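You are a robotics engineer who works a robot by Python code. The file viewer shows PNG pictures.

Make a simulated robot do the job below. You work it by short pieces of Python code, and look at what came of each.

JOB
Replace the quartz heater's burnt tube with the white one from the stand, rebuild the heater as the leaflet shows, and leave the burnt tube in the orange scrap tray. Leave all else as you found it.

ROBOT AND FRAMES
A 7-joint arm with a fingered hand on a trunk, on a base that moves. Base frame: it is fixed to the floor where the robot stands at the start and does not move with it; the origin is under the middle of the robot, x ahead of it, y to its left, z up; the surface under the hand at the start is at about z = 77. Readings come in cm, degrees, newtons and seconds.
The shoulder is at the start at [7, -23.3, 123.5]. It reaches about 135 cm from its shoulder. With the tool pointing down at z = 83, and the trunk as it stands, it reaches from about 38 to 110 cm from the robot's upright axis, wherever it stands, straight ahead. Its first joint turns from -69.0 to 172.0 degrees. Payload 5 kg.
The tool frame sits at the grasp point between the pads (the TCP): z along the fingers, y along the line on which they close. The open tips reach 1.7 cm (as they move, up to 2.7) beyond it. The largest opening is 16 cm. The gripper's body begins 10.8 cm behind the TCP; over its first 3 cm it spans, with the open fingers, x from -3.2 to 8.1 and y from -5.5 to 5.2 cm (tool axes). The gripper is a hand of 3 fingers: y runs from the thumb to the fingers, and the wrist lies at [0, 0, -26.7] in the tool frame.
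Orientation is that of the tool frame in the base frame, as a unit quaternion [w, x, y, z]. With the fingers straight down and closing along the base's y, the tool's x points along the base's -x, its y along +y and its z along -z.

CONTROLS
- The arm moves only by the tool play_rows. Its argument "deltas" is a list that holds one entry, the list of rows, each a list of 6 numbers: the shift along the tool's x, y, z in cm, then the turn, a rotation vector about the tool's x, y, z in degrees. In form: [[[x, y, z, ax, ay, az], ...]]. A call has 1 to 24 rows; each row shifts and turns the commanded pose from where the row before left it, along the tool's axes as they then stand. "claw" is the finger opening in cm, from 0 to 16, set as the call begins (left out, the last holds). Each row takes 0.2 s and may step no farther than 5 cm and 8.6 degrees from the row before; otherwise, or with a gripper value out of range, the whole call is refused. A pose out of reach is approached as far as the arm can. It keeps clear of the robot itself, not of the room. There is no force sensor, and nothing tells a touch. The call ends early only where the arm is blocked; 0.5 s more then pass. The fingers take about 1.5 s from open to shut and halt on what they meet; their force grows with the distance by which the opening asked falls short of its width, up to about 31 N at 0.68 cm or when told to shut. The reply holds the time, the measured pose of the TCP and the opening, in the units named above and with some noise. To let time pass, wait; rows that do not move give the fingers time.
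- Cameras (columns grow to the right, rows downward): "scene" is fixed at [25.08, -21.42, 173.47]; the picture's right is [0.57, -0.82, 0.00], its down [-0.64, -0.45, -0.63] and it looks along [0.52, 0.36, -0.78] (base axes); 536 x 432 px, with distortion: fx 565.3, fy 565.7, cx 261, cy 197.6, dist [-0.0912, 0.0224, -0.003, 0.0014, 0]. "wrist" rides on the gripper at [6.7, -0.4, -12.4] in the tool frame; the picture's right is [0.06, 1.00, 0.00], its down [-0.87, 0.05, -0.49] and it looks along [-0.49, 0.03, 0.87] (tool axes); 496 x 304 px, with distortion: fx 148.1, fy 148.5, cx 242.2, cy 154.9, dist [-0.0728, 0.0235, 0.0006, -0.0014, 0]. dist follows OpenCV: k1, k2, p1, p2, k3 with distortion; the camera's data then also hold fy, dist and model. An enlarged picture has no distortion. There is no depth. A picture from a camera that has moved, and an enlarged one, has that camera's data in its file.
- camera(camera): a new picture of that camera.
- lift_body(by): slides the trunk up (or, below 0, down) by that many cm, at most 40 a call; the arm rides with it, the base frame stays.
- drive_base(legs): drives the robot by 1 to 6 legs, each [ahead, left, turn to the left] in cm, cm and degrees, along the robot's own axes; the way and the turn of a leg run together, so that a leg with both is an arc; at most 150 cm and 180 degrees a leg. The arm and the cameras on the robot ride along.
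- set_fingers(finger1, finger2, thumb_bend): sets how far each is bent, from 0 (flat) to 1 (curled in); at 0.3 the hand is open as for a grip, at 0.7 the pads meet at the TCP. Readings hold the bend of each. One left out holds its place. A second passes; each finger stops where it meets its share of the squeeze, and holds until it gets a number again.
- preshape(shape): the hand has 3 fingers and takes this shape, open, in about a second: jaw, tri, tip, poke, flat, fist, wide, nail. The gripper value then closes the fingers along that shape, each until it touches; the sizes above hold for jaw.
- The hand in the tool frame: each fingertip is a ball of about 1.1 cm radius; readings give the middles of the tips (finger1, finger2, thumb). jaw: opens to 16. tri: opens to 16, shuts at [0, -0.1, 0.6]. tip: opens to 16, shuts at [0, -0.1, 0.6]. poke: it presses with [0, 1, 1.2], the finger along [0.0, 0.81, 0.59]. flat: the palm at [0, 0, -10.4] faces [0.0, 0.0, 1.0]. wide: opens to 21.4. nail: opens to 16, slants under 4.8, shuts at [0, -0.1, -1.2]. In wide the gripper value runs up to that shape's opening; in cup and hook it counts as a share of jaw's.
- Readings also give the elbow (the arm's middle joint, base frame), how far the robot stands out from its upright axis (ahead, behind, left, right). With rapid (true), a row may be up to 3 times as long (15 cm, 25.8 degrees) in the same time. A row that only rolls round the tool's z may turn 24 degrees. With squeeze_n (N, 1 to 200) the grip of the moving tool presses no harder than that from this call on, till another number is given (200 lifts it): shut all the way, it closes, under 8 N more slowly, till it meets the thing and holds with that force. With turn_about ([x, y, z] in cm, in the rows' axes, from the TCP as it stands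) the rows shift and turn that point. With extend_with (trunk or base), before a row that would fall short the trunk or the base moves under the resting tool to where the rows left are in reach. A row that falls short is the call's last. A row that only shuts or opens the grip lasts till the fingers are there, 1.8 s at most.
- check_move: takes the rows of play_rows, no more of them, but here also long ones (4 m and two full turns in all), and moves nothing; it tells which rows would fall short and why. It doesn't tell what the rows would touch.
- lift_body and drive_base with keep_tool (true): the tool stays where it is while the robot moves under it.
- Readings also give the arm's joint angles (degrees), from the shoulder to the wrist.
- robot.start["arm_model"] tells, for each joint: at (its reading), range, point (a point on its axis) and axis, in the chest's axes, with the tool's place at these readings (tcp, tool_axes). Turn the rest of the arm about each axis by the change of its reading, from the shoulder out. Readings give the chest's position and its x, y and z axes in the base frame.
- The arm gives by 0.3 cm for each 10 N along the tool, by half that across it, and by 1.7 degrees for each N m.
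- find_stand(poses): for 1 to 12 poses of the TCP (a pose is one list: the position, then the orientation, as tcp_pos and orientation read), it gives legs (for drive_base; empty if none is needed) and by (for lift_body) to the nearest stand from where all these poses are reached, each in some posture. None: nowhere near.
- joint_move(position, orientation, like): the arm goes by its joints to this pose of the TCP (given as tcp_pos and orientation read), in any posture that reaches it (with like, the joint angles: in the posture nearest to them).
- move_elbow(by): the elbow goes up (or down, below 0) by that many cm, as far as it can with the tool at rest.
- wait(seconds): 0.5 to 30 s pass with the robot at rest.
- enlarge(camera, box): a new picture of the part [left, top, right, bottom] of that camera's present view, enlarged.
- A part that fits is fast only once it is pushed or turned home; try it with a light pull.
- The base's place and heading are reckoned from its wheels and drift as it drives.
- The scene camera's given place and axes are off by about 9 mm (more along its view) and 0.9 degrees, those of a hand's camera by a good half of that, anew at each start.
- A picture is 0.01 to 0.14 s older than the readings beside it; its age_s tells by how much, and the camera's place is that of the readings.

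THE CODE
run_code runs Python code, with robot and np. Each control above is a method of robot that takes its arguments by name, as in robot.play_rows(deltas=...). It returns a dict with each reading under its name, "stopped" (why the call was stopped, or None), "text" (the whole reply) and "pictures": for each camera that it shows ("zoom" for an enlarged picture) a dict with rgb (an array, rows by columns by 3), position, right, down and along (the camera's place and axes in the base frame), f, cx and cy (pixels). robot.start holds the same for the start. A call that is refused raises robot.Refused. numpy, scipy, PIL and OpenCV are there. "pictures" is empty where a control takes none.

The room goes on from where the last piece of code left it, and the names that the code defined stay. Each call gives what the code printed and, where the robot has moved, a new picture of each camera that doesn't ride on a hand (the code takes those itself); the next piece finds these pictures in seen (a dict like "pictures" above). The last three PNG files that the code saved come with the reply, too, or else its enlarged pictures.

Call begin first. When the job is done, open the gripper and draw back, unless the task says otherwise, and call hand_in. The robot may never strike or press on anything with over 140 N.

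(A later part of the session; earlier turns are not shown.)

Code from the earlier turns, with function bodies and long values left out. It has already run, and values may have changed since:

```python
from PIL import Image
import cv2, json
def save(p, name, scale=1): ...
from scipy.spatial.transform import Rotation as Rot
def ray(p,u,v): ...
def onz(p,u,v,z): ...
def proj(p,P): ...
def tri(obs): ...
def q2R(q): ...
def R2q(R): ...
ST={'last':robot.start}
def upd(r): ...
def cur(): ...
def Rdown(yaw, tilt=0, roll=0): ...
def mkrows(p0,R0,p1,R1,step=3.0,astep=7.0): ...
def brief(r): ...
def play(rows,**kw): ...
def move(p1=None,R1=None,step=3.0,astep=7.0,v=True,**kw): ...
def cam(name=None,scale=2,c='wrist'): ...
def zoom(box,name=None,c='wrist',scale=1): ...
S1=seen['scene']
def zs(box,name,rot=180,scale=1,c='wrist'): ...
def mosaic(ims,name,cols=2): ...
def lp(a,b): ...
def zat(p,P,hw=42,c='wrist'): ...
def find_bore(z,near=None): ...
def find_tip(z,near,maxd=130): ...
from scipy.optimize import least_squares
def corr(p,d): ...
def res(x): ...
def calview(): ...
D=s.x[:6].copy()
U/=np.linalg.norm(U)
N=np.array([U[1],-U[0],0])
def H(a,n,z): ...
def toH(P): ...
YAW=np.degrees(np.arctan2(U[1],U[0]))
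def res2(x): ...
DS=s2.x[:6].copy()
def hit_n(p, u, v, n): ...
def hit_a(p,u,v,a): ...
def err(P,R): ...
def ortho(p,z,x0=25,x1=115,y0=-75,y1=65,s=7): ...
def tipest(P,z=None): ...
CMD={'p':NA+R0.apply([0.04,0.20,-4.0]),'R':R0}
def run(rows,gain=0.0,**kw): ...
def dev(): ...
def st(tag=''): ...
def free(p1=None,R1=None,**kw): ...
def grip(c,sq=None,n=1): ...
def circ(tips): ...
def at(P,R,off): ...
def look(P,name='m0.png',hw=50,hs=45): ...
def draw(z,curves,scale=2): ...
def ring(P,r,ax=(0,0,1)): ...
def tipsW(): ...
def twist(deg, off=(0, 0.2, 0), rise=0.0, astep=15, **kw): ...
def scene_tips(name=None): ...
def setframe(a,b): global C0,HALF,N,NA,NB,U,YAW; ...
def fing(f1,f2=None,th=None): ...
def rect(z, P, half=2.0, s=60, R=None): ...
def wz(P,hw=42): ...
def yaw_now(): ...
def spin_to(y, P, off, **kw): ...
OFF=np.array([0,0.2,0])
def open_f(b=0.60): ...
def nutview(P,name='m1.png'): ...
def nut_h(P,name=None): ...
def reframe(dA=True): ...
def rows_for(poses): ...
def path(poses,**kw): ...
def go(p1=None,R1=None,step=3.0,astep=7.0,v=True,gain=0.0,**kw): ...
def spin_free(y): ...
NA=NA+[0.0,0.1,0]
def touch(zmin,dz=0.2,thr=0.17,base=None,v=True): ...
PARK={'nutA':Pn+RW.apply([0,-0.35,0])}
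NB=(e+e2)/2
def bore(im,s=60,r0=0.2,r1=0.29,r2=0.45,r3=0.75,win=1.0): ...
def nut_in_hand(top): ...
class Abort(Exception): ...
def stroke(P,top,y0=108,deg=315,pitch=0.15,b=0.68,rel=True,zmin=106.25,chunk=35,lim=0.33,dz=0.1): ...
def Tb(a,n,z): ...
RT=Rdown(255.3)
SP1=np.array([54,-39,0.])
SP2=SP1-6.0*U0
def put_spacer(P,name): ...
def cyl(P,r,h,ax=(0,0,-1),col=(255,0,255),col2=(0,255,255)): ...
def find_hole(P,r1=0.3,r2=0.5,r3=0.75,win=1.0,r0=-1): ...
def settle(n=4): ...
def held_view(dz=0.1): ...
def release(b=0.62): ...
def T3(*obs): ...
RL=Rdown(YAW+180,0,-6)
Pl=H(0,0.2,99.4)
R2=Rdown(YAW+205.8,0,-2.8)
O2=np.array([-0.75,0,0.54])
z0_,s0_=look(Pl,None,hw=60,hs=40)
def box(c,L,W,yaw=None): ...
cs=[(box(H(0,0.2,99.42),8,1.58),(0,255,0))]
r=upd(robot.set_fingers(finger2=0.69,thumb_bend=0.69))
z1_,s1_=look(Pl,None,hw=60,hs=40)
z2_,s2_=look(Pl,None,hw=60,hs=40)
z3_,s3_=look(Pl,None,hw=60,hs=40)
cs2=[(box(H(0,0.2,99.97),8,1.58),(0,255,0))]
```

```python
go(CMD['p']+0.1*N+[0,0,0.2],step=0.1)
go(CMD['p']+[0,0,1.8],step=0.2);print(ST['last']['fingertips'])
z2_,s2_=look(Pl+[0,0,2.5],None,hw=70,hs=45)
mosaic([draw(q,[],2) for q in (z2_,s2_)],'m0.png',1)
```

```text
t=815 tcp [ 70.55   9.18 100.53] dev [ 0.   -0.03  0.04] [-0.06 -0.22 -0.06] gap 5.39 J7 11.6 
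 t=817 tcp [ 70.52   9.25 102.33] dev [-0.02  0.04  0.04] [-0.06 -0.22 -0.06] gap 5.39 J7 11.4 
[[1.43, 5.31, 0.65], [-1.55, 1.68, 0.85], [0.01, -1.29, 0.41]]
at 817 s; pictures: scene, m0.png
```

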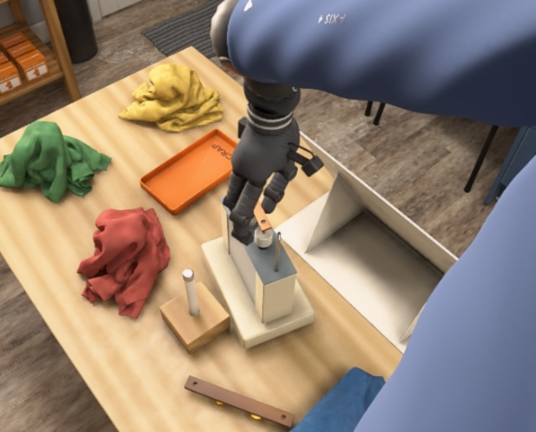

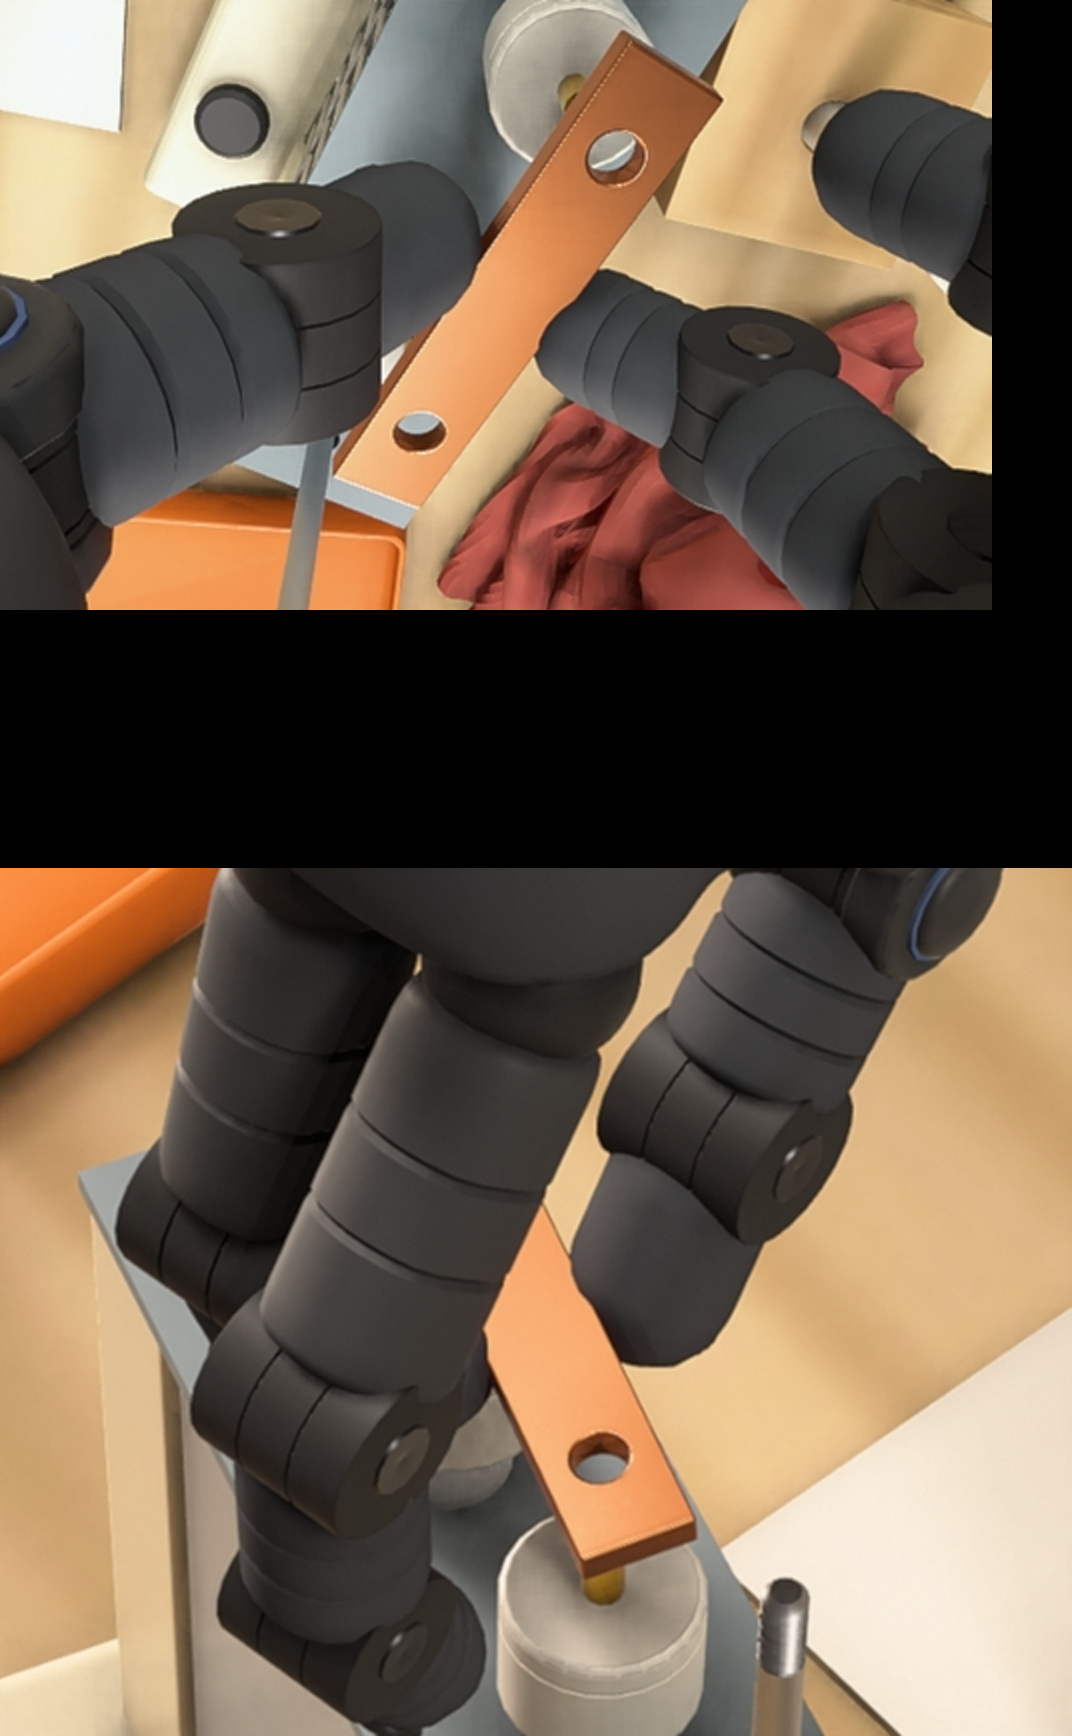

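```python
def fitpose(obs,P0,R0,scale=2):
    # obs: (picture, model point, u, v); model axes: x=a (along), y=-n, z up
    def f(x):
        R=Rot.from_rotvec(x[3:])*R0;o=[]
        for q,m,u,v in obs:
            X=x[:3]+R.apply(m);o.extend((proj(q,X)-[(u+0.5)/scale-0.5,(v+0.5)/scale-0.5])/q['f']*np.linalg.norm(X-q['position']))
        return np.array(o)
    s=least_squares(f,np.r_[P0,0,0,0]);R=Rot.from_rotvec(s.x[3:])*R0
    print('fit res',np.abs(f(s.x)).max().round(3),'pos H',toH(s.x[:3]),'rot (roll a, pitch, yaw)',np.degrees((R0.inv()*R).as_rotvec()))
    return s.x[:3],R
def RHt(): return Rot.from_euler('z',YAW,degrees=True)
obs=[(z2_,(-2.6,0,0),616,157),(z2_,(2.6,0,0),419,430),(z2_,(-4,0.79,0),722,98),(z2_,(-4,-0.79,0),632,42),(z2_,(4,-0.79,0),336,476),(z2_,(4,0.79,0),420,507),
     (s2_,(-2.6,0,0),601,589),(s2_,(-4,0.79,0),584,692),(s2_,(-4,-0.79,0),695,654)]
Pk,Rk=fitpose(obs,H(0,0,102),RHt())
p,R=cur();LINK_T=(R.inv().apply(Pk-p),R.inv()*Rk);print(LINK_T[0])
def hand_for(T,P,R):
    Rh=R*T[1].inv();return np.array(P)-Rh.apply(T[0]),Rh
free(CMD['p']+[0,0,9],step=1)
mid=(SP1+SP2)/2;Rl=Rot.from_euler('z',75.3,degrees=True)
P1,R1=hand_for(LINK_T,mid+[0,0,85],Rl);print(P1,R1.apply([0,0,1]))
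free([66,-5,111],step=1.5,v=False)
free([P1[0],P1[1],104],R1,step=1.5,v=False)
free(P1,R1,step=1.5)
z=wz(mid+[0,0,82],80)
Image.fromarray(draw(z,cyl(SP1+[0,0,79.25],0.86,2.3)+cyl(SP2+[0,0,79.25],0.86,2.3)+[(box(mid+[0,0,85],8,1.58,75.3),(0,255,0))],2)).save('m1.png')
```

```text
fit res 0.044 pos H [ -0.13   0.01 101.91] rot (roll a, pitch, yaw) [-6.21  1.77 -2.15]
[-0.71  0.27  0.43]
 t=819 tcp [ 70.49   9.29 111.44] dev [-0.04  0.07  0.13] [ 0.02 -0.12 -0.05] gap 5.39 J7 9.0 
[ 53.72 -42.55  85.34] [-0.14  0.04 -0.99]
 t=831 tcp [ 53.86 -42.67  85.25] dev [ 0.12 -0.11 -0.07] [-0.01  0.04 -0.18] gap 5.4 J7 -48.3
at 831 s; pictures: scene, m1.png
```

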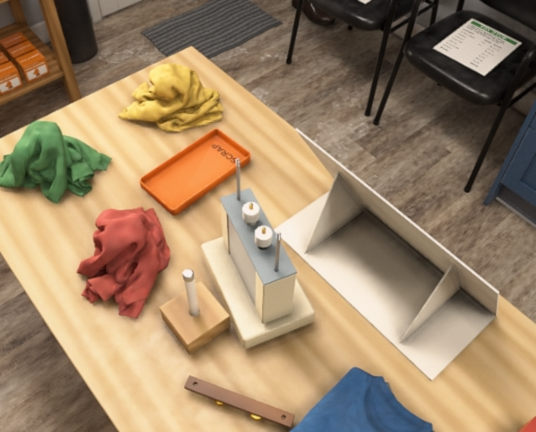

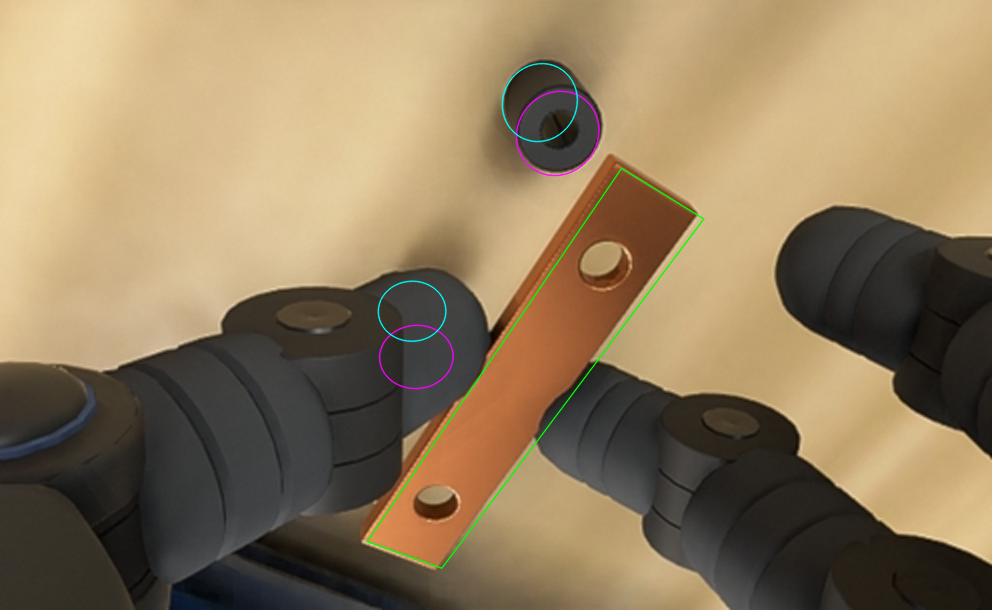

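```python
P1,R1=hand_for(LINK_T,mid+[-0.06,0.05,80.4],Rl)
go(P1,R1,step=0.8)
go(P1-[0,0,0.75],step=0.15)
def lv():
    z=wz(mid+[0,0,79.6],70);return draw(z,cyl(SP1+[0,0,79.25],0.86,2.3)+cyl(SP2+[0,0,79.25],0.86,2.3)+[(box(mid+[0,0,79.65],8,1.58,75.3),(0,255,0))],1)
ims=[lv()]
PARK['link']=(CMD['p'].copy(),CMD['R'])
upd(robot.set_fingers(finger2=0.655,thumb_bend=0.67));ims.append(lv())
upd(robot.set_fingers(finger2=0.63,thumb_bend=0.63));ims.append(lv())
free(CMD['p']+[0,0,4],step=1);ims.append(lv())
mosaic(ims,'m0.png')
```

```text
t=832 tcp [ 53.77 -42.66  80.76] dev [ 0.11 -0.16  0.02] [-0.    0.03 -0.02] gap 5.4 J7 -49.2 
 t=834 tcp [ 53.76 -42.51  80.01] dev [ 0.1  -0.01  0.02] [ 0.03 -0.13  0.13] gap 5.4 J7 -49.2 
 t=837 tcp [ 53.67 -42.62  84.07] dev [ 0.   -0.1   0.07] [ 0.02 -0.11  0.11] gap 6.72 J7 -48.5
at 837 s; pictures: scene, m0.png
```

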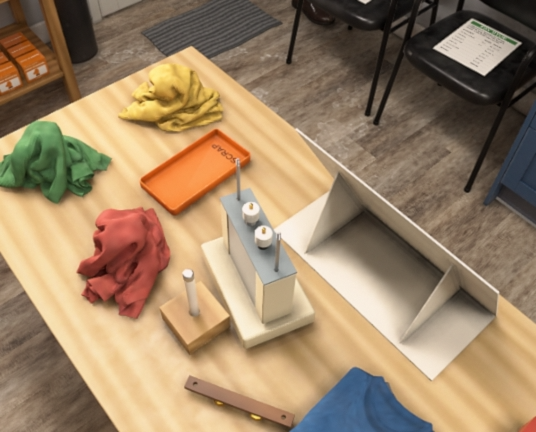

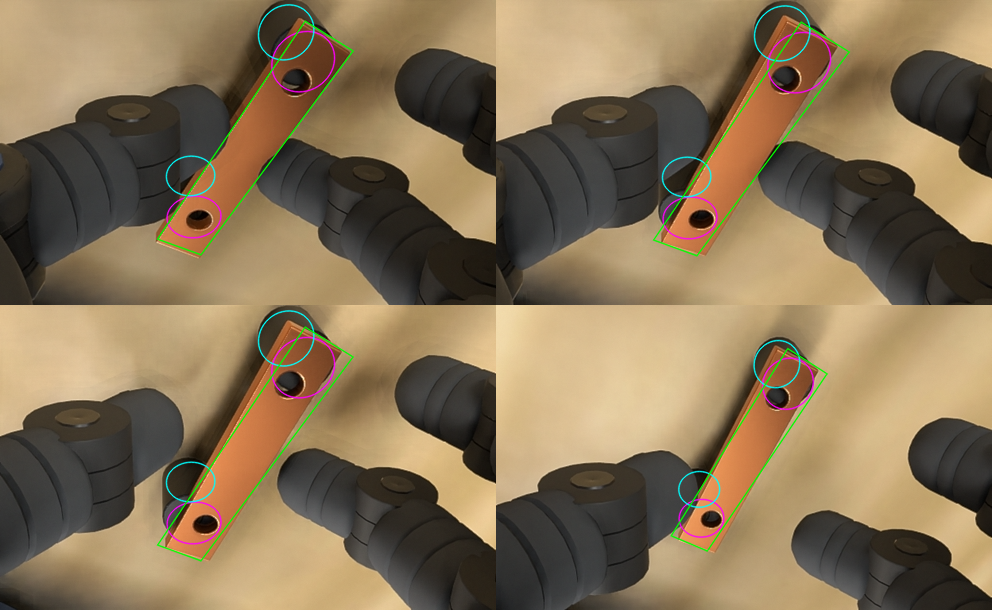

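```python
free([56,-35,111],RT,v=False,claw=4.5,squeeze_n=10)
R1=Rdown(YAW+180)
free(H(-2.6,0,110),R1)
free(at(H(-2.6,0,103),R1,OFF),R1)
Pc=H(-2.6,0,99.0)
z0_,s0_=look(Pc,None,hw=50,hs=40)
mosaic([draw(q,cyl(Pc,1.39,2.1)+cyl(H(2.6,0,99),1.39,2.1),1) for q in (z0_,s0_)],'m0.png')
```

```text
t=843 tcp [ 68.86   7.83 109.99] dev [-0.13 -0.04 -0.01] [-0.02  0.11  0.01] gap 4.58 J7 32.5 
 t=844 tcp [ 69.18   7.71 102.94] dev [ 0.   -0.05 -0.05] [ 0.16 -0.03  0.09] gap 4.58 J7 34.2
at 844 s; pictures: scene, m0.png
```

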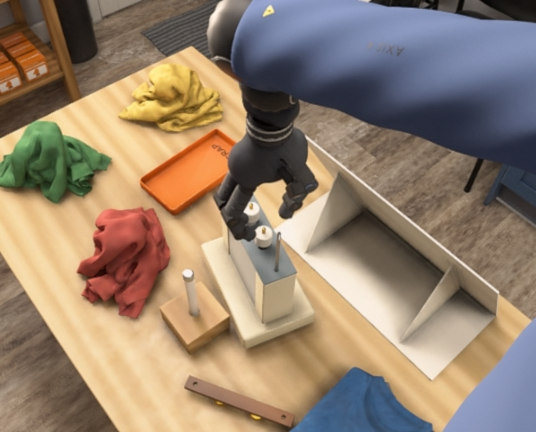

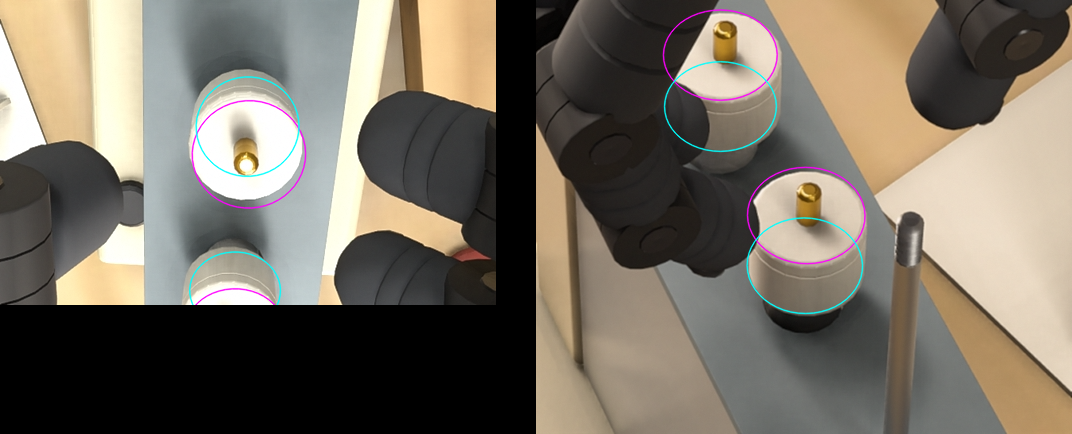

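```python
go(at(H(-2.68,0.05,98.75),R1,OFF),step=0.8)
fing(0.655);fing(0.675);settle()
z1_,s1_=look(Pc,None,hw=50,hs=40)
go(CMD['p']+[0,0,0.8],step=0.15);print(ST['last']['fingertips'])
go(CMD['p']+[0,0,2.0],step=0.25);print(ST['last']['fingertips'])
z2_,s2_=look(Pc,None,hw=50,hs=40)
mosaic([q['rgb'] for q in (z1_,s1_,z2_,s2_)],'m0.png')
```

```text
t=846 tcp [69.05  7.68 98.76] dev [-0.13 -0.    0.01] [ 0.16 -0.03  0.09] gap 4.58 J7 35.0 
fing [0.65, 0.65, 0.65] [[1.5, 2.11, 0.63], [-1.52, 2.05, 0.59], [-0.01, -2.29, 0.42]] gap 3.15 dev [-0.1  -0.01  0.01] (array([0.03, 0.16]), np.float64(1.3462826546237112))
fing [0.66, 0.65, 0.67] [[1.52, 1.8, 0.73], [-1.51, 1.86, 0.77], [0.0, -2.07, 0.54]] gap 2.7 dev [-0.09 -0.    0.06] (array([-0.03,  0.17]), np.float64(1.1445857890289277))
settled [[1.52, 1.8, 0.73], [-1.51, 1.86, 0.77], [0.0, -2.07, 0.54]] [0.66, 0.65, 0.67] [-0.1  -0.01  0.06]
 t=850 tcp [69.16  7.68 99.52] dev [-0.02 -0.   -0.03] [ 0.16 -0.03  0.09] gap 2.7 J7 34.7 
[[1.52, 1.8, 0.73], [-1.51, 1.86, 0.77], [0.0, -2.07, 0.54]]
 t=852 tcp [ 69.31   7.72 101.69] dev [0.13 0.04 0.14] [ 0.16 -0.03  0.09] gap 2.7 J7 34.3 
[[1.52, 1.8, 0.73], [-1.51, 1.86, 0.77], [0.0, -2.07, 0.54]]
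at 852 s; pictures: scene, m0.png
```

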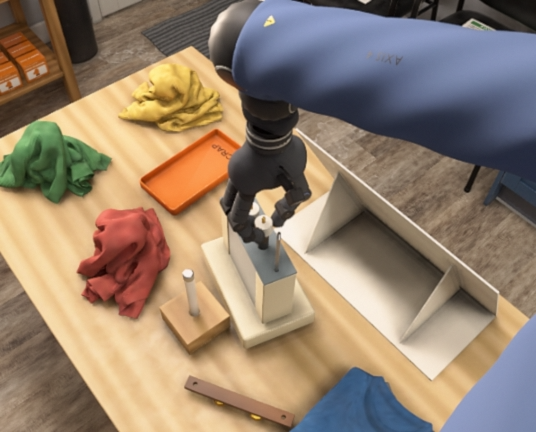

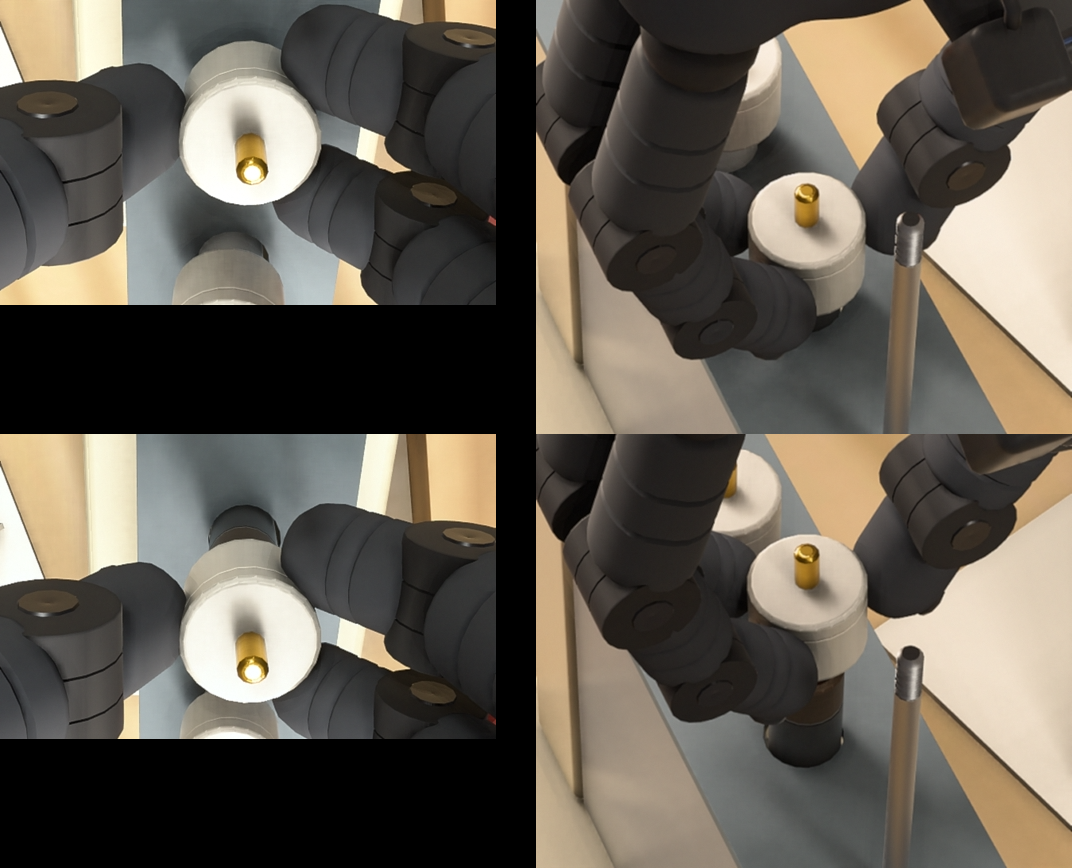

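```python
free(CMD['p']+[0,0,8.5],step=1.5)
CP=np.array([60,-5.5,0])
free(CP+[0,0,110],RT,step=2)
free(CP+[0,0,83],RT,step=2)
go(CP+[0,0,79.7],step=0.8)
go(CP+[0,0,79.1],step=0.2)
ims=[held_view(0.2)]
release(0.62);ims.append(held_view(0.2))
PARK['cap']=CMD['p']+CMD['R'].apply([0,0.17,0])
free(CMD['p']+[0,0,4],step=1);ims.append(rect(wz(PARK['cap']),PARK['cap'],R=RT))
free(CP+[0,0,110],step=3)
R1=Rdown(YAW+180)
free(H(-2.6,0,110),R1)
free(at(H(-2.6,0,104),R1,OFF),R1)
Pc=H(-2.6,0,98.5)
z0_,s0_=look(Pc,None,hw=42,hs=40)
mosaic(ims,'m1.png',3);mosaic([draw(q,cyl(Pc,0.82,3.2),2) for q in (z0_,s0_)],'m0.png',1)
```

```text
t=854 tcp [ 69.25   7.68 110.07] dev [ 0.06 -0.    0.02] [ 0.14 -0.02  0.08] gap 2.7 J7 32.1 
 t=856 tcp [ 59.99  -5.59 109.98] dev [-0.01 -0.08 -0.01] [-0.09 -0.04  0.28] gap 2.7 J7 19.1 
 t=859 tcp [59.98 -5.43 83.08] dev [-0.02  0.06  0.07] [-0.    0.02 -0.03] gap 2.71 J7 20.6 
 t=861 tcp [60.02 -5.53 79.85] dev [ 0.02 -0.03  0.15] [ 0.07 -0.07 -0.03] gap 2.71 J7 20.0 
 t=862 tcp [59.99 -5.43 79.18] dev [-0.01  0.07  0.08] [-0.    0.02 -0.03] gap 2.71 J7 19.8 
 t=866 tcp [59.88 -5.41 83.01] dev [-0.1   0.07 -0.08] [ 0.06 -0.06 -0.03] gap 4.17 J7 20.8 
 t=868 tcp [ 60.02  -5.48 110.08] dev [0.02 0.02 0.07] [ 0.11 -0.12 -0.02] gap 4.17 J7 19.1 
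 t=870 tcp [ 68.99   7.88 110.07] dev [-0.02  0.    0.06] [-0.3   0.03 -0.18] gap 4.17 J7 32.5 
 t=870 tcp [ 69.31   7.67 103.96] dev [ 0.11 -0.09 -0.03] [-0.33 -0.09 -0.15] gap 4.17 J7 34.1
at 870 s; pictures: scene, m1.png, m0.png
```

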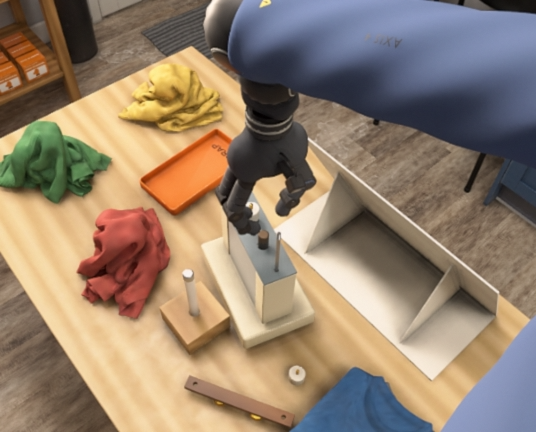

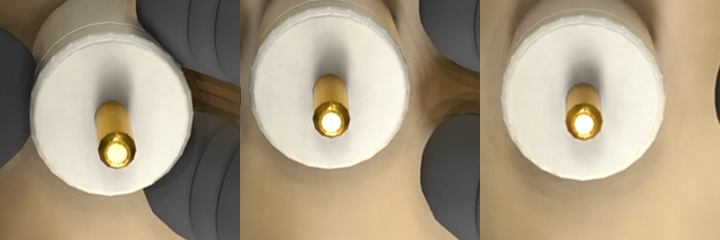

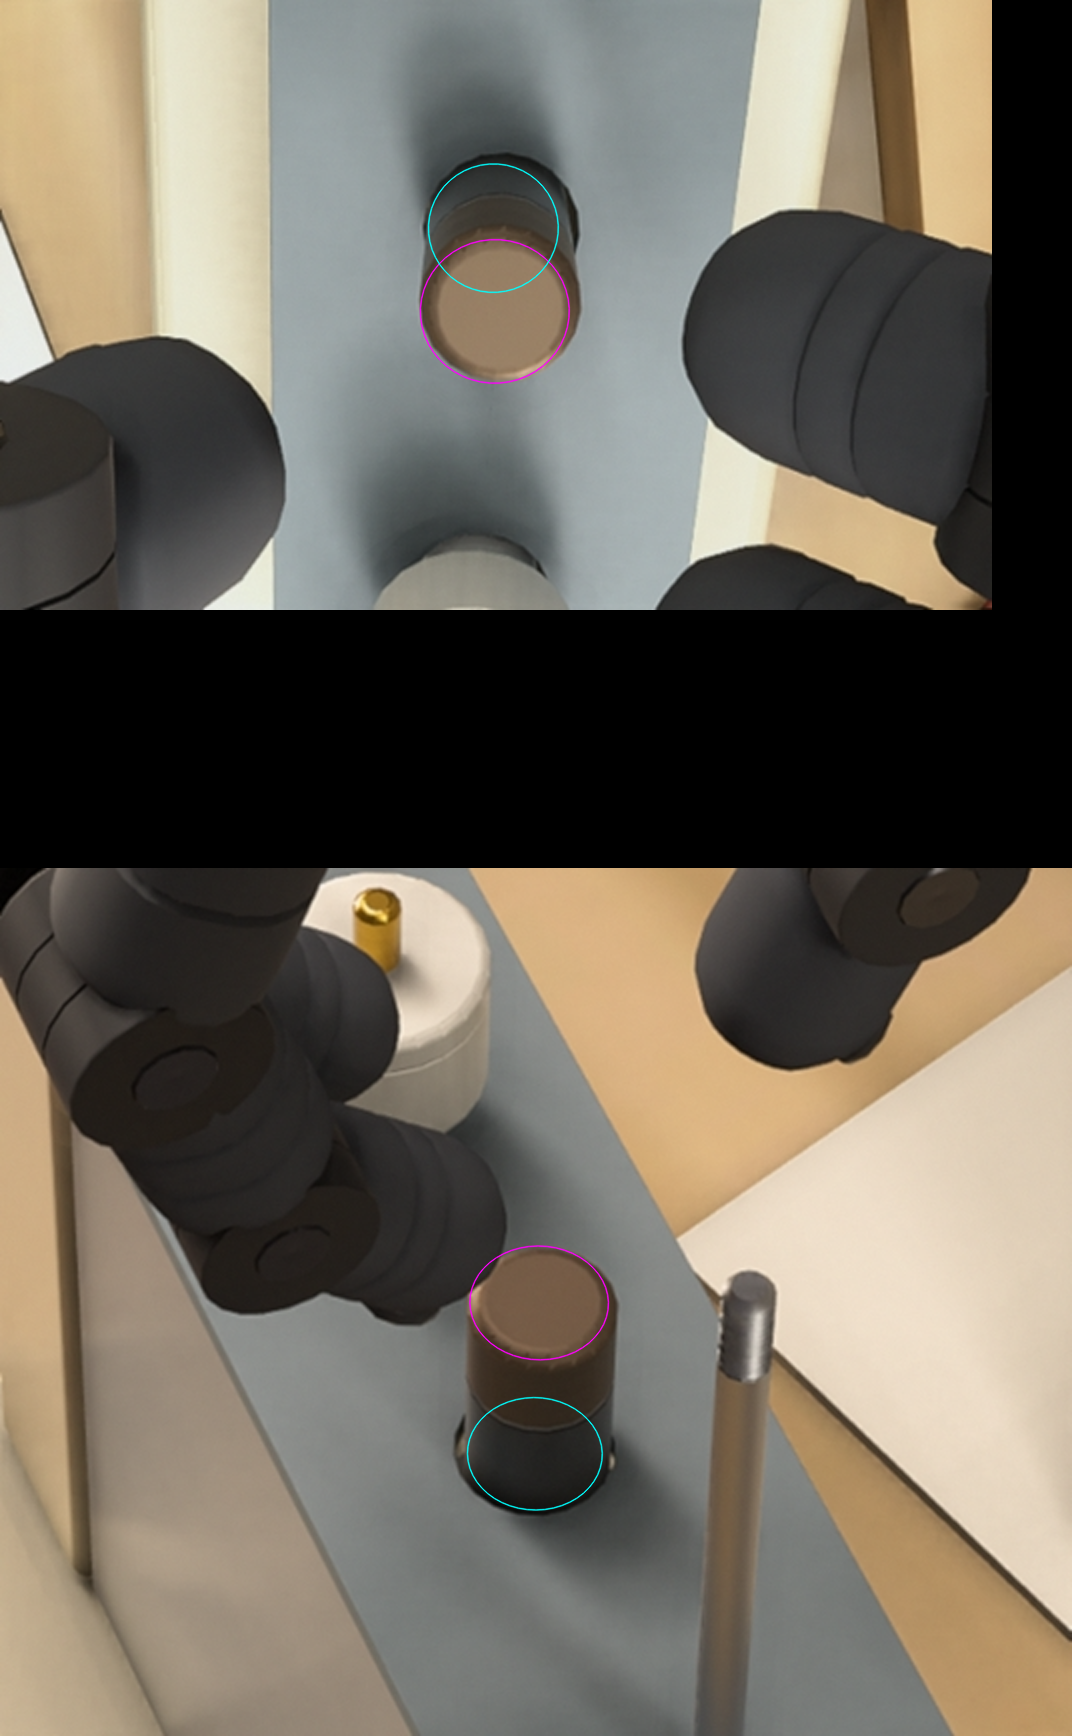

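```python
free(CMD['p']+[0,0,8])
print(robot.check_move(deltas=[mkrows(*cur(),[84,38,112],Rdown(198),20,40)+mkrows(np.array([84,38,112.]),Rdown(198),[92,37,95],Rdown(198),20,40)+mkrows(np.array([92,37,95.]),Rdown(198),[78,40,80],Rdown(198),20,40)])['text'])
free([80,32,112],Rdown(198))
free([84,39,100],Rdown(198))
Wt=corr(cam('w0.png'),D)
Image.fromarray(ortho(Wt,79.3,60,110,15,65,16)).save('o0.png')
Image.fromarray(ortho(corr(S1,DS),79.3,60,110,15,65,16)).save('o1.png')
print(ST['last']['joint angles'],ST['last']['elbow'])
```

```text
t=872 tcp [ 69.24   7.75 111.93] dev [ 0.03 -0.01 -0.05] [-0.15 -0.11 -0.13] gap 4.17 J7 31.5 
would fall short: row 2, 3, 4, 5 (row 2: the arm would meet the robot's body; short by 4.9 cm and 6.0 degrees; the last pose is in reach with the trunk moved by -10.0 cm; with extend_with the robot looks for a place from which the rows are in reach)
fingertips at the last pose, as now bent (base frame): [[75.5, 42.2, 79.6], [78.3, 43.2, 79.6], [78.6, 37.5, 79.7]]
 t=875 tcp [ 79.97  32.1  111.89] dev [-0.03  0.08 -0.09] [ 0.17 -0.09  0.22] gap 4.17 J7 57.9 
LARGE DEV [-1.71 -2.81  4.81] time: 876.0
tcp_pos: [82.29, 36.19, 104.81]
orientation: [0.001, -0.159, 0.987, 0.001]
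finger_gap: 4.17
shape: fingers
bend: [0.62, 0.62, 0.62]
fingertips: [[1.44, 2.62, 0.61], [-1.47, 2.66, 0.58], [-0.03, -2.83, 0.53]]
joint angles: [111.9, -23.2, -111.3, 44.6, -83.4, 35.0, 47.8]
elbow: [53.96, 1.92, 141.34]
out of reach, approached as far as the arm can: row 4 (row 4: joint 2, 5 at its end (1 is at the shoulder); short by 2.9 cm and 0.0 degrees)
joints allow a turn about the tool's z of: [120.0, -230.0]
trunk travel left (down, up): [-62.5, 31.5]
robot x, y, heading: [0.1, -0.07, 0.2]
stands out: [88.5, 28.0, 45.1, 32.3]
chest position: [0.58, -0.02, 123.82]
chest axes: [[1.0, 0.0, -0.0046], [0.0, 1.0, -0.0005], [0.0046, 0.0005, 1.0]]
 t=876 tcp [ 82.29  36.19 104.81] dev [-1.71 -2.81  4.81] [ 0.16 -0.08  0.32] gap 4.17 J7 47.8 
[111.9, -23.2, -111.3, 44.6, -83.4, 35.0, 47.8] [53.96, 1.92, 141.34]
at 876 s; pictures: scene, w0.png, o0.png, o1.png
```

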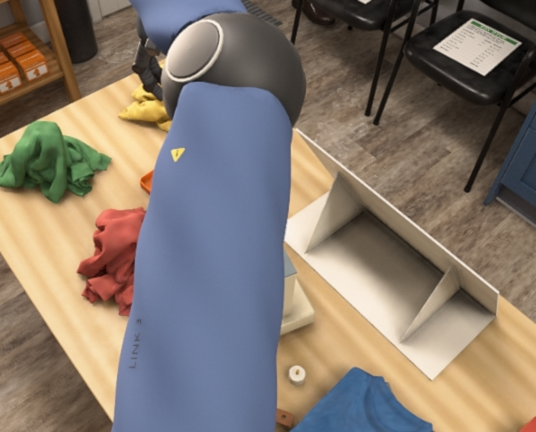

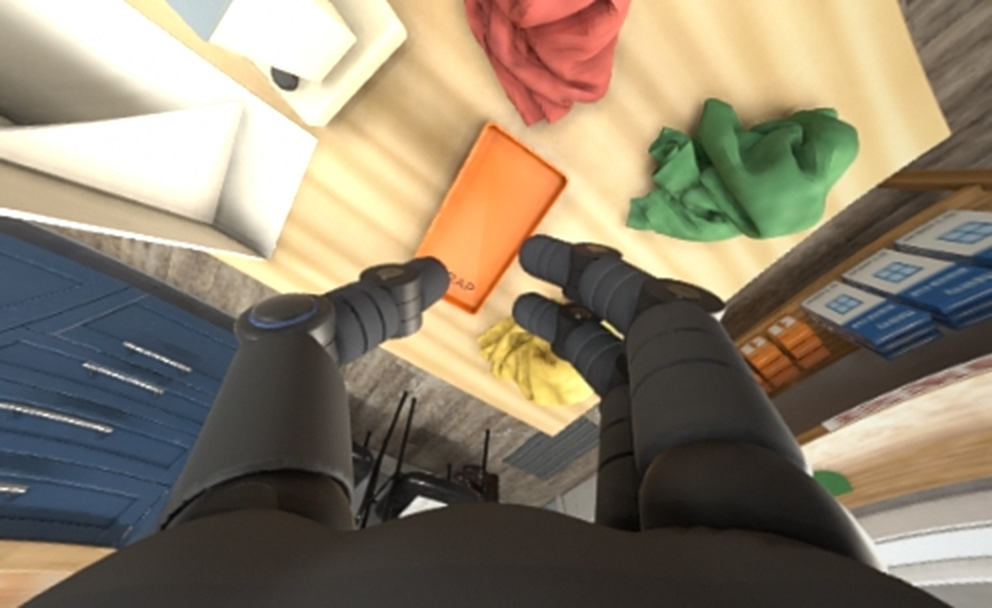

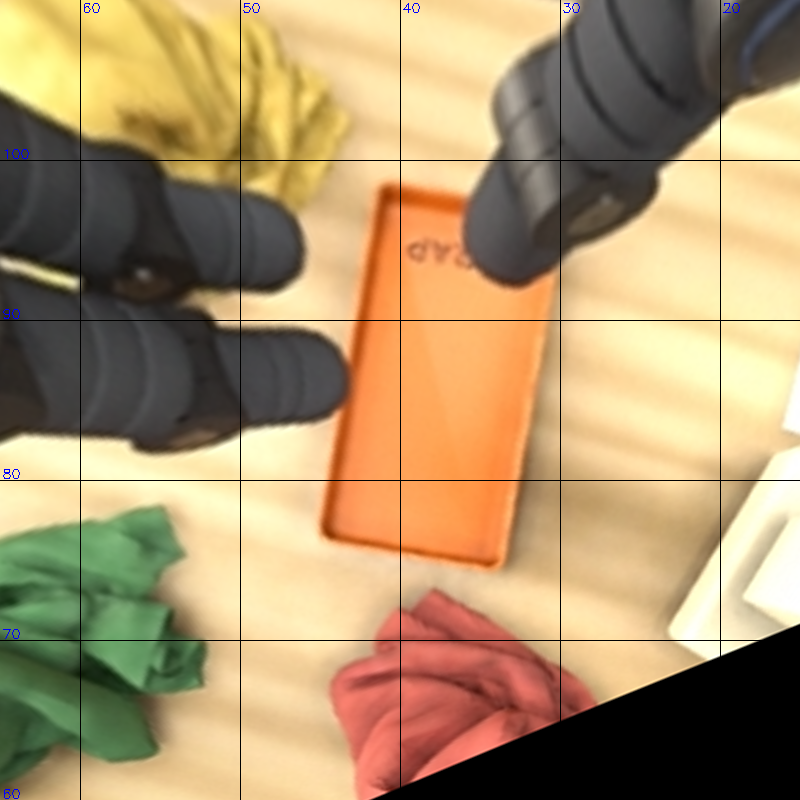

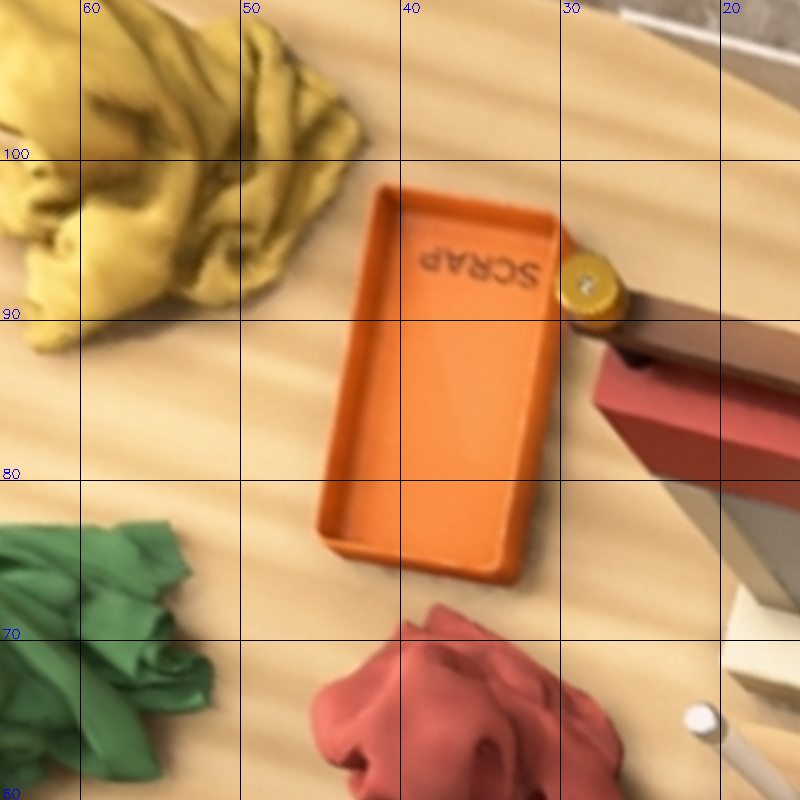

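```python
CMD['p'],CMD['R']=cur()
go(CMD['p']+[-2,-4,6]);print(ST['last']['text'])
TC=np.array([86.45,37.5,77.3]);TD=np.array([np.cos(np.radians(-9.5)),np.sin(np.radians(-9.5)),0])
def Rtray(tilt):  # tool yaw 196.3, tipped about the pinch line so the fingers point outward along the tray
    return Rot.from_rotvec(np.radians(-tilt)*np.cross([0,0,1],TD))*Rdown(196.3)
print(Rtray(30).apply([0,0,1]))
Bp=TC+8.5*TD
poses=[]
for al,tl in ((30,30),(45,30),(65,30),(88,30)):
    P=Bp-15.3*np.sin(np.radians(al))*TD+[0,0,15.3*np.cos(np.radians(al))+1.2];poses.append([float(v) for v in P]+R2q(Rtray(tl)));print(P)
print(robot.find_stand(poses=poses)['text'])
poses2=[p[:3]+R2q(Rtray(0)) for p in poses];print(robot.find_stand(poses=poses2)['text'])
poses3=[p[:3]+R2q(Rtray(15)) for p in poses];print(robot.find_stand(poses=poses3)['text'])
```

```text
t=877 tcp [ 80.11  31.97 110.82] dev [-0.18 -0.22  0.01] [ 0.13 -0.09 -0.  ] gap 4.17 J7 55.6 
time: 877.0
tcp_pos: [80.11, 31.97, 110.82]
orientation: [0.002, -0.159, 0.987, 0.002]
finger_gap: 4.17
shape: fingers
bend: [0.62, 0.62, 0.62]
fingertips: [[1.44, 2.62, 0.61], [-1.47, 2.66, 0.58], [-0.03, -2.83, 0.53]]
joint angles: [120.4, -17.0, -114.0, 58.3, -77.2, 41.5, 55.6]
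elbow: [53.23, -3.77, 149.05]
joints allow a turn about the tool's z of: [120.0, -80.0]
trunk travel left (down, up): [-62.5, 31.5]
robot x, y, heading: [0.1, -0.07, 0.2]
stands out: [86.2, 28.0, 40.1, 32.0]
chest position: [0.56, 0.04, 123.55]
chest axes: [[1.0, 0.0002, -0.0045], [-0.0002, 1.0, 0.0002], [0.0045, -0.0002, 1.0]]
[ 0.49 -0.08 -0.87]
[87.29 37.36 91.75]
[84.16 37.88 89.32]
[81.16 38.39 84.97]
[79.75 38.62 79.03]
legs: [[0.0, 7.5, 0.0]]
by: 0.0
legs: [[7.5, 15.0, 0.0]]
by: 0.0
legs: [[0.0, 15.0, 0.0]]
by: 0.0
at 877 s; pictures: scene
```

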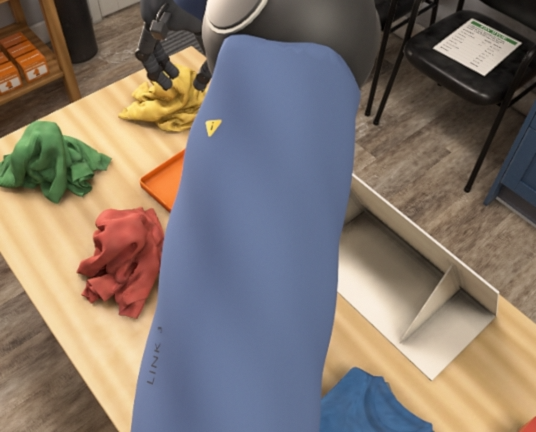

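```python
CMD['p']=CMD['p']+[-0.1,-0.12,0]
free([76,24,113],Rdown(198))
r=upd(robot.lift_body(by=-14,keep_tool=True));st();print(r['text'])
def chk(poses):
    rows=[];p,R=CMD['p'],CMD['R']
    for p1,R1 in poses: rows+=mkrows(p,R,p1,R1,12,25);p,R=np.array(p1,float),R1
    return robot.check_move(deltas=[rows])['text']
for tl in (0,20,35):
    ps=[([82,34,112],Rtray(tl))]+[(p[:3],Rtray(tl)) for p in poses]
    print(tl,chk(ps))
print({k:v for k,v in cam(c='scene').items() if k!='rgb'})
```

```text
t=878 tcp [ 75.97  24.14 112.9 ] dev [-0.02  0.12 -0.09] [ 0.35 -0.31 -0.05] gap 4.17 J7 66.1 
 t=881 tcp [ 76.    24.07 112.93] dev [ 0.01  0.05 -0.06] [ 0.18  0.01 -0.16] gap 4.17 J7 55.3 
time: 881.0
tcp_pos: [76.0, 24.07, 112.93]
orientation: [0.001, -0.155, 0.988, 0.002]
finger_gap: 4.17
shape: fingers
bend: [0.62, 0.62, 0.62]
fingertips: [[1.44, 2.62, 0.61], [-1.47, 2.66, 0.58], [-0.03, -2.83, 0.53]]
joint angles: [136.0, -9.8, -116.9, 68.0, -76.8, 54.4, 55.3]
elbow: [46.16, -10.32, 147.78]
trunk travel left (down, up): [-48.5, 45.5]
robot x, y, heading: [0.1, -0.07, 0.2]
stands out: [82.0, 28.0, 32.3, 31.4]
chest position: [0.43, -0.12, 109.52]
chest axes: [[1.0, 0.0, -0.0045], [0.0, 1.0, 0.0004], [0.0045, -0.0004, 1.0]]
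0 would fall short: row 1, 2, 3, 4, 5 (row 1: the arm would meet the robot's body; short by 7.8 cm and 2.0 degrees; another posture of the arm reaches the last pose; with extend_with the robot looks for a place from which the rows are in reach)
fingertips at the last pose, as now bent (base frame): [[77.6, 41.0, 78.4], [80.4, 41.9, 78.4], [80.5, 36.2, 78.5]]
20 would fall short: row 1 (row 1: the arm would meet the robot's body; short by 2.6 cm and 5.0 degrees; another posture of the arm reaches the last pose; with extend_with the robot looks for a place from which the rows are in reach)
fingertips at the last pose, as now bent (base frame): [[77.9, 40.9, 77.6], [80.6, 41.9, 78.5], [80.6, 36.2, 79.0]]
35 would fall short: row 2 (row 2: the arm would meet the robot's body; short by 2.0 cm and 6.0 degrees; another posture of the arm reaches the last pose; with extend_with the robot looks for a place from which the rows are in reach)
fingertips at the last pose, as now bent (base frame): [[78.4, 40.8, 77.1], [80.8, 41.8, 78.7], [80.6, 36.2, 79.3]]
{'position': array([ 25.08, -21.42, 173.47]), 'right': array([ 0.57, -0.82,  0.  ]), 'down': array([-0.64, -0.45, -0.63]), 'along': array([ 0.52,  0.36, -0.78]), 'f': 565.3, 'cx': 261.0, 'cy': 197.6, 'fy': 565.7, 'dist': array([-0.09,  0.02, -0.  ,  0.  ,  0.  ]), 'model': 'radial', 'age_s': 0.1}
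at 881 s; pictures: scene
```

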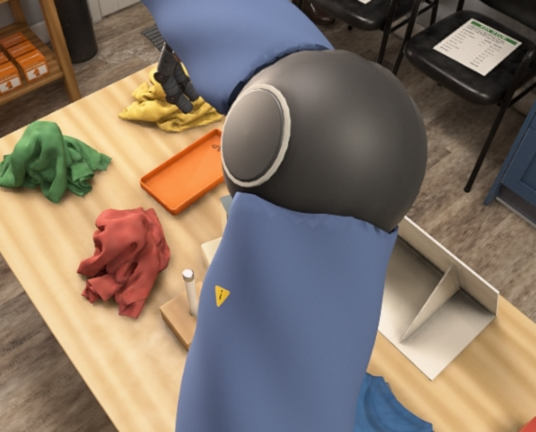

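```python
r=upd(robot.lift_body(by=14,keep_tool=True));st()
free([66,-6,114],Rdown(YAW+180))
r=upd(robot.drive_base(legs=[[0,16,0]]));print(r['text'])
CMD['p'],CMD['R']=cur()
free(H(0,0,112),Rdown(YAW+180))
p=corr(cam(),D);zA=corr(zat(p,NA),D);zB=corr(zat(p,NB),D)
mosaic([draw(q,[(ring(P,0.185),(255,0,255))],1) for q,P in ((zA,NA),(zB,NB))],'m1.png')
for tl in (0,20,35):
    ps=[(H(0,0,123),Rdown(YAW+205)),([84,34,121],Rtray(0)),([86,37,100],Rtray(tl))]+[(p[:3],Rtray(tl)) for p in poses]
    print(tl,chk(ps))
```

```text
t=884 tcp [ 75.82  24.11 112.71] dev [-0.17  0.09 -0.28] [ 0.07 -0.01 -0.16] gap 4.17 J7 66.0 
 t=886 tcp [ 65.89  -6.11 113.74] dev [-0.09 -0.09 -0.22] [ 0.21  0.02 -0.02] gap 4.17 J7 28.2 
time: 888.4
tcp_pos: [65.86, 10.16, 113.66]
orientation: [0.0, -0.49, 0.872, 0.002]
finger_gap: 4.17
shape: fingers
bend: [0.62, 0.62, 0.62]
fingertips: [[1.44, 2.62, 0.61], [-1.47, 2.66, 0.58], [-0.03, -2.83, 0.53]]
joint angles: [137.5, 23.6, -120.2, 114.0, -64.3, 35.5, 28.4]
elbow: [44.2, -27.21, 161.12]
trunk travel left (down, up): [-62.5, 31.5]
robot x, y, heading: [-0.11, 15.8, 0.0]
stands out: [73.5, 28.0, 28.0, 52.3]
chest position: [0.35, 15.63, 123.51]
chest axes: [[1.0, 0.0017, -0.0041], [-0.0017, 1.0, 0.0021], [0.0041, -0.0021, 1.0]]
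 t=889 tcp [ 70.33   9.96 112.1 ] dev [-0.03 -0.12  0.08] [0.25 0.15 0.  ] gap 4.17 J7 24.2 
0 every row is in reach
fingertips at the last pose, as now bent (base frame): [[77.6, 40.8, 78.5], [80.4, 41.7, 78.5], [80.5, 36.0, 78.6]]
20 every row is in reach
fingertips at the last pose, as now bent (base frame): [[77.9, 40.7, 77.7], [80.6, 41.7, 78.6], [80.6, 36.0, 79.1]]
35 every row is in reach
fingertips at the last pose, as now bent (base frame): [[78.3, 40.7, 77.2], [80.7, 41.7, 78.7], [80.6, 36.0, 79.4]]
at 889 s; pictures: scene, m1.png
```

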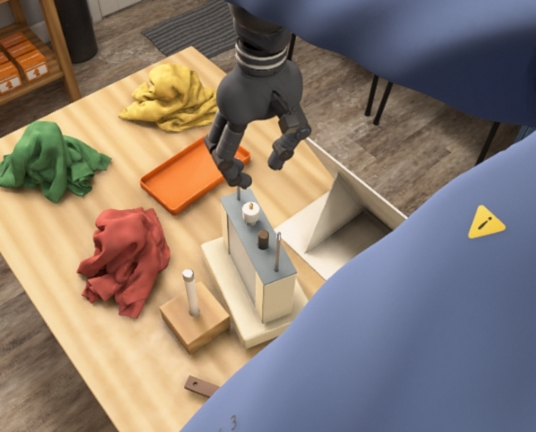

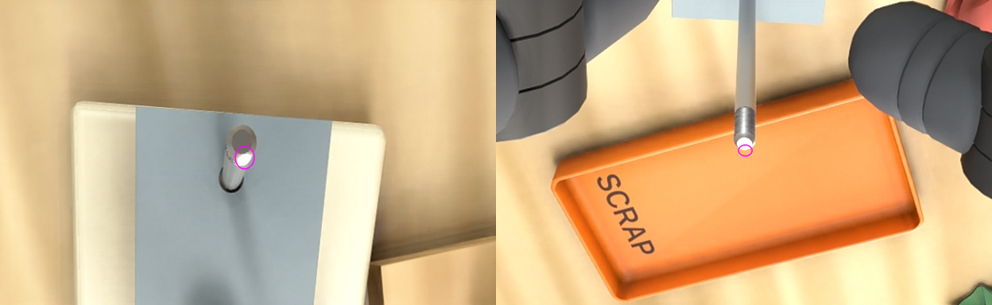

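```python
print(onz(zA,241,139,105.61)-NA,onz(zB,249,143,105.61)-NB)
V=[];ims=[]
for P,yw in ((H(-3,0,110),180),(H(3,0,110),180),(H(0,0,111),90),(H(0,0,111),270)):
    free(P,Rdown(YAW+yw),v=False,claw=12)
    p=corr(cam(),D)
    for Q in (NA,NB):
        z=corr(zat(p,Q),D);V.append((z,Q));ims.append(rect(z,Q,half=1.0,s=120))
mosaic(ims,'m0.png',4)
```

```text
[-0.08 -0.29  0.  ] [-0.12 -0.21  0.  ]
at 902 s; pictures: scene, m0.png
```

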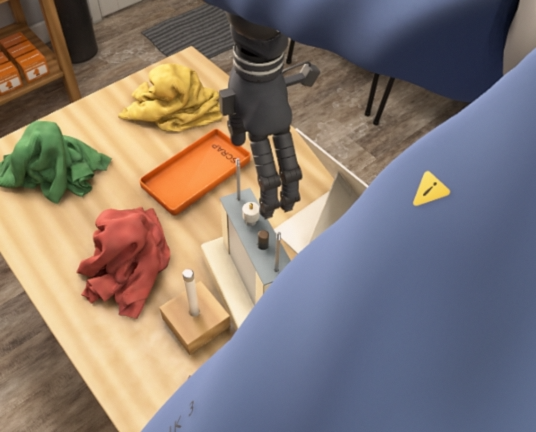

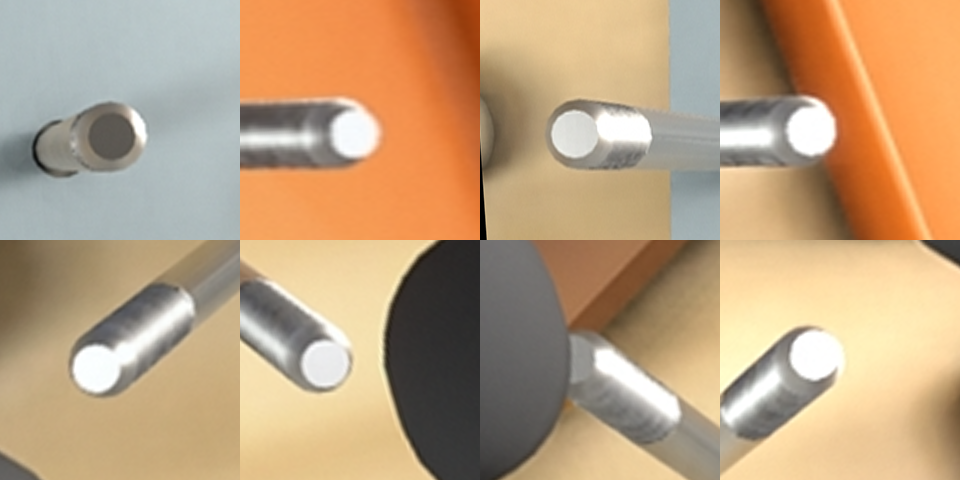

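```python
E=-0.21*U+0.07*N
CMD['p']=CMD['p']-E
def cur():
    r=ST['last']; return np.array(r['tcp_pos'],float)-E,q2R(r['orientation'])
_corr=corr
def corr(p,d):
    q=_corr(p,d)
    if d is D: q['position']=q['position']-E
    return q
def st(tag=''):
    r=ST['last'];d=dev();print(tag,'t=%.0f'%r['time'],'tcp',cur()[0],'dev',d[0],d[1],'gap',r['finger_gap'],'J7',r['joint angles'][6],r['stopped'] or '')
R2=Rdown(YAW+205,0,-2.8);O2=np.array([-0.75,0.1,0.58])
free(H(-2.6,0,110),R2,claw=4.5,squeeze_n=10)
upd(robot.set_fingers(finger1=0.5,finger2=0.625,thumb_bend=0.63))
free(at(H(-2.6,0,101.5),R2,O2),R2)
Pc=H(-2.6,0,98.6)
z0_=wz(Pc);im0=rect(z0_,Pc,half=1.5,s=100);cv2.circle(im0,(150,150),70,(255,0,255),1)
go(at(H(-2.62,0.02,97.5),R2,O2),step=0.8)
z0_=wz(Pc);im1=rect(z0_,Pc,half=1.5,s=100);cv2.circle(im1,(150,150),70,(255,0,255),1)
print([toH(t) for t in tipsW()])
mosaic([im0,im1,z0_['rgb']],'m0.png',3)
```

```text
t=905 tcp [ 68.93   7.86 110.  ] dev [-0.07 -0.02  0.  ] [ 0.05 -0.08  0.02] gap 4.49 J7 -2.3 
 t=907 tcp [ 68.98   7.24 102.16] dev [-0.06  0.1   0.08] [ 0.05 -0.07  0.09] gap 6.34 J7 -0.7 
 t=909 tcp [69.03  7.21 98.06] dev [-0.03  0.11 -0.02] [ 0.05 -0.07  0.09] gap 6.34 J7 -0.1 
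[array([-6.61, -3.49, 97.66]), array([-2.96, -2.8 , 97.51]), array([-2.07,  2.69, 97.46])]
at 909 s; pictures: scene, m0.png
```

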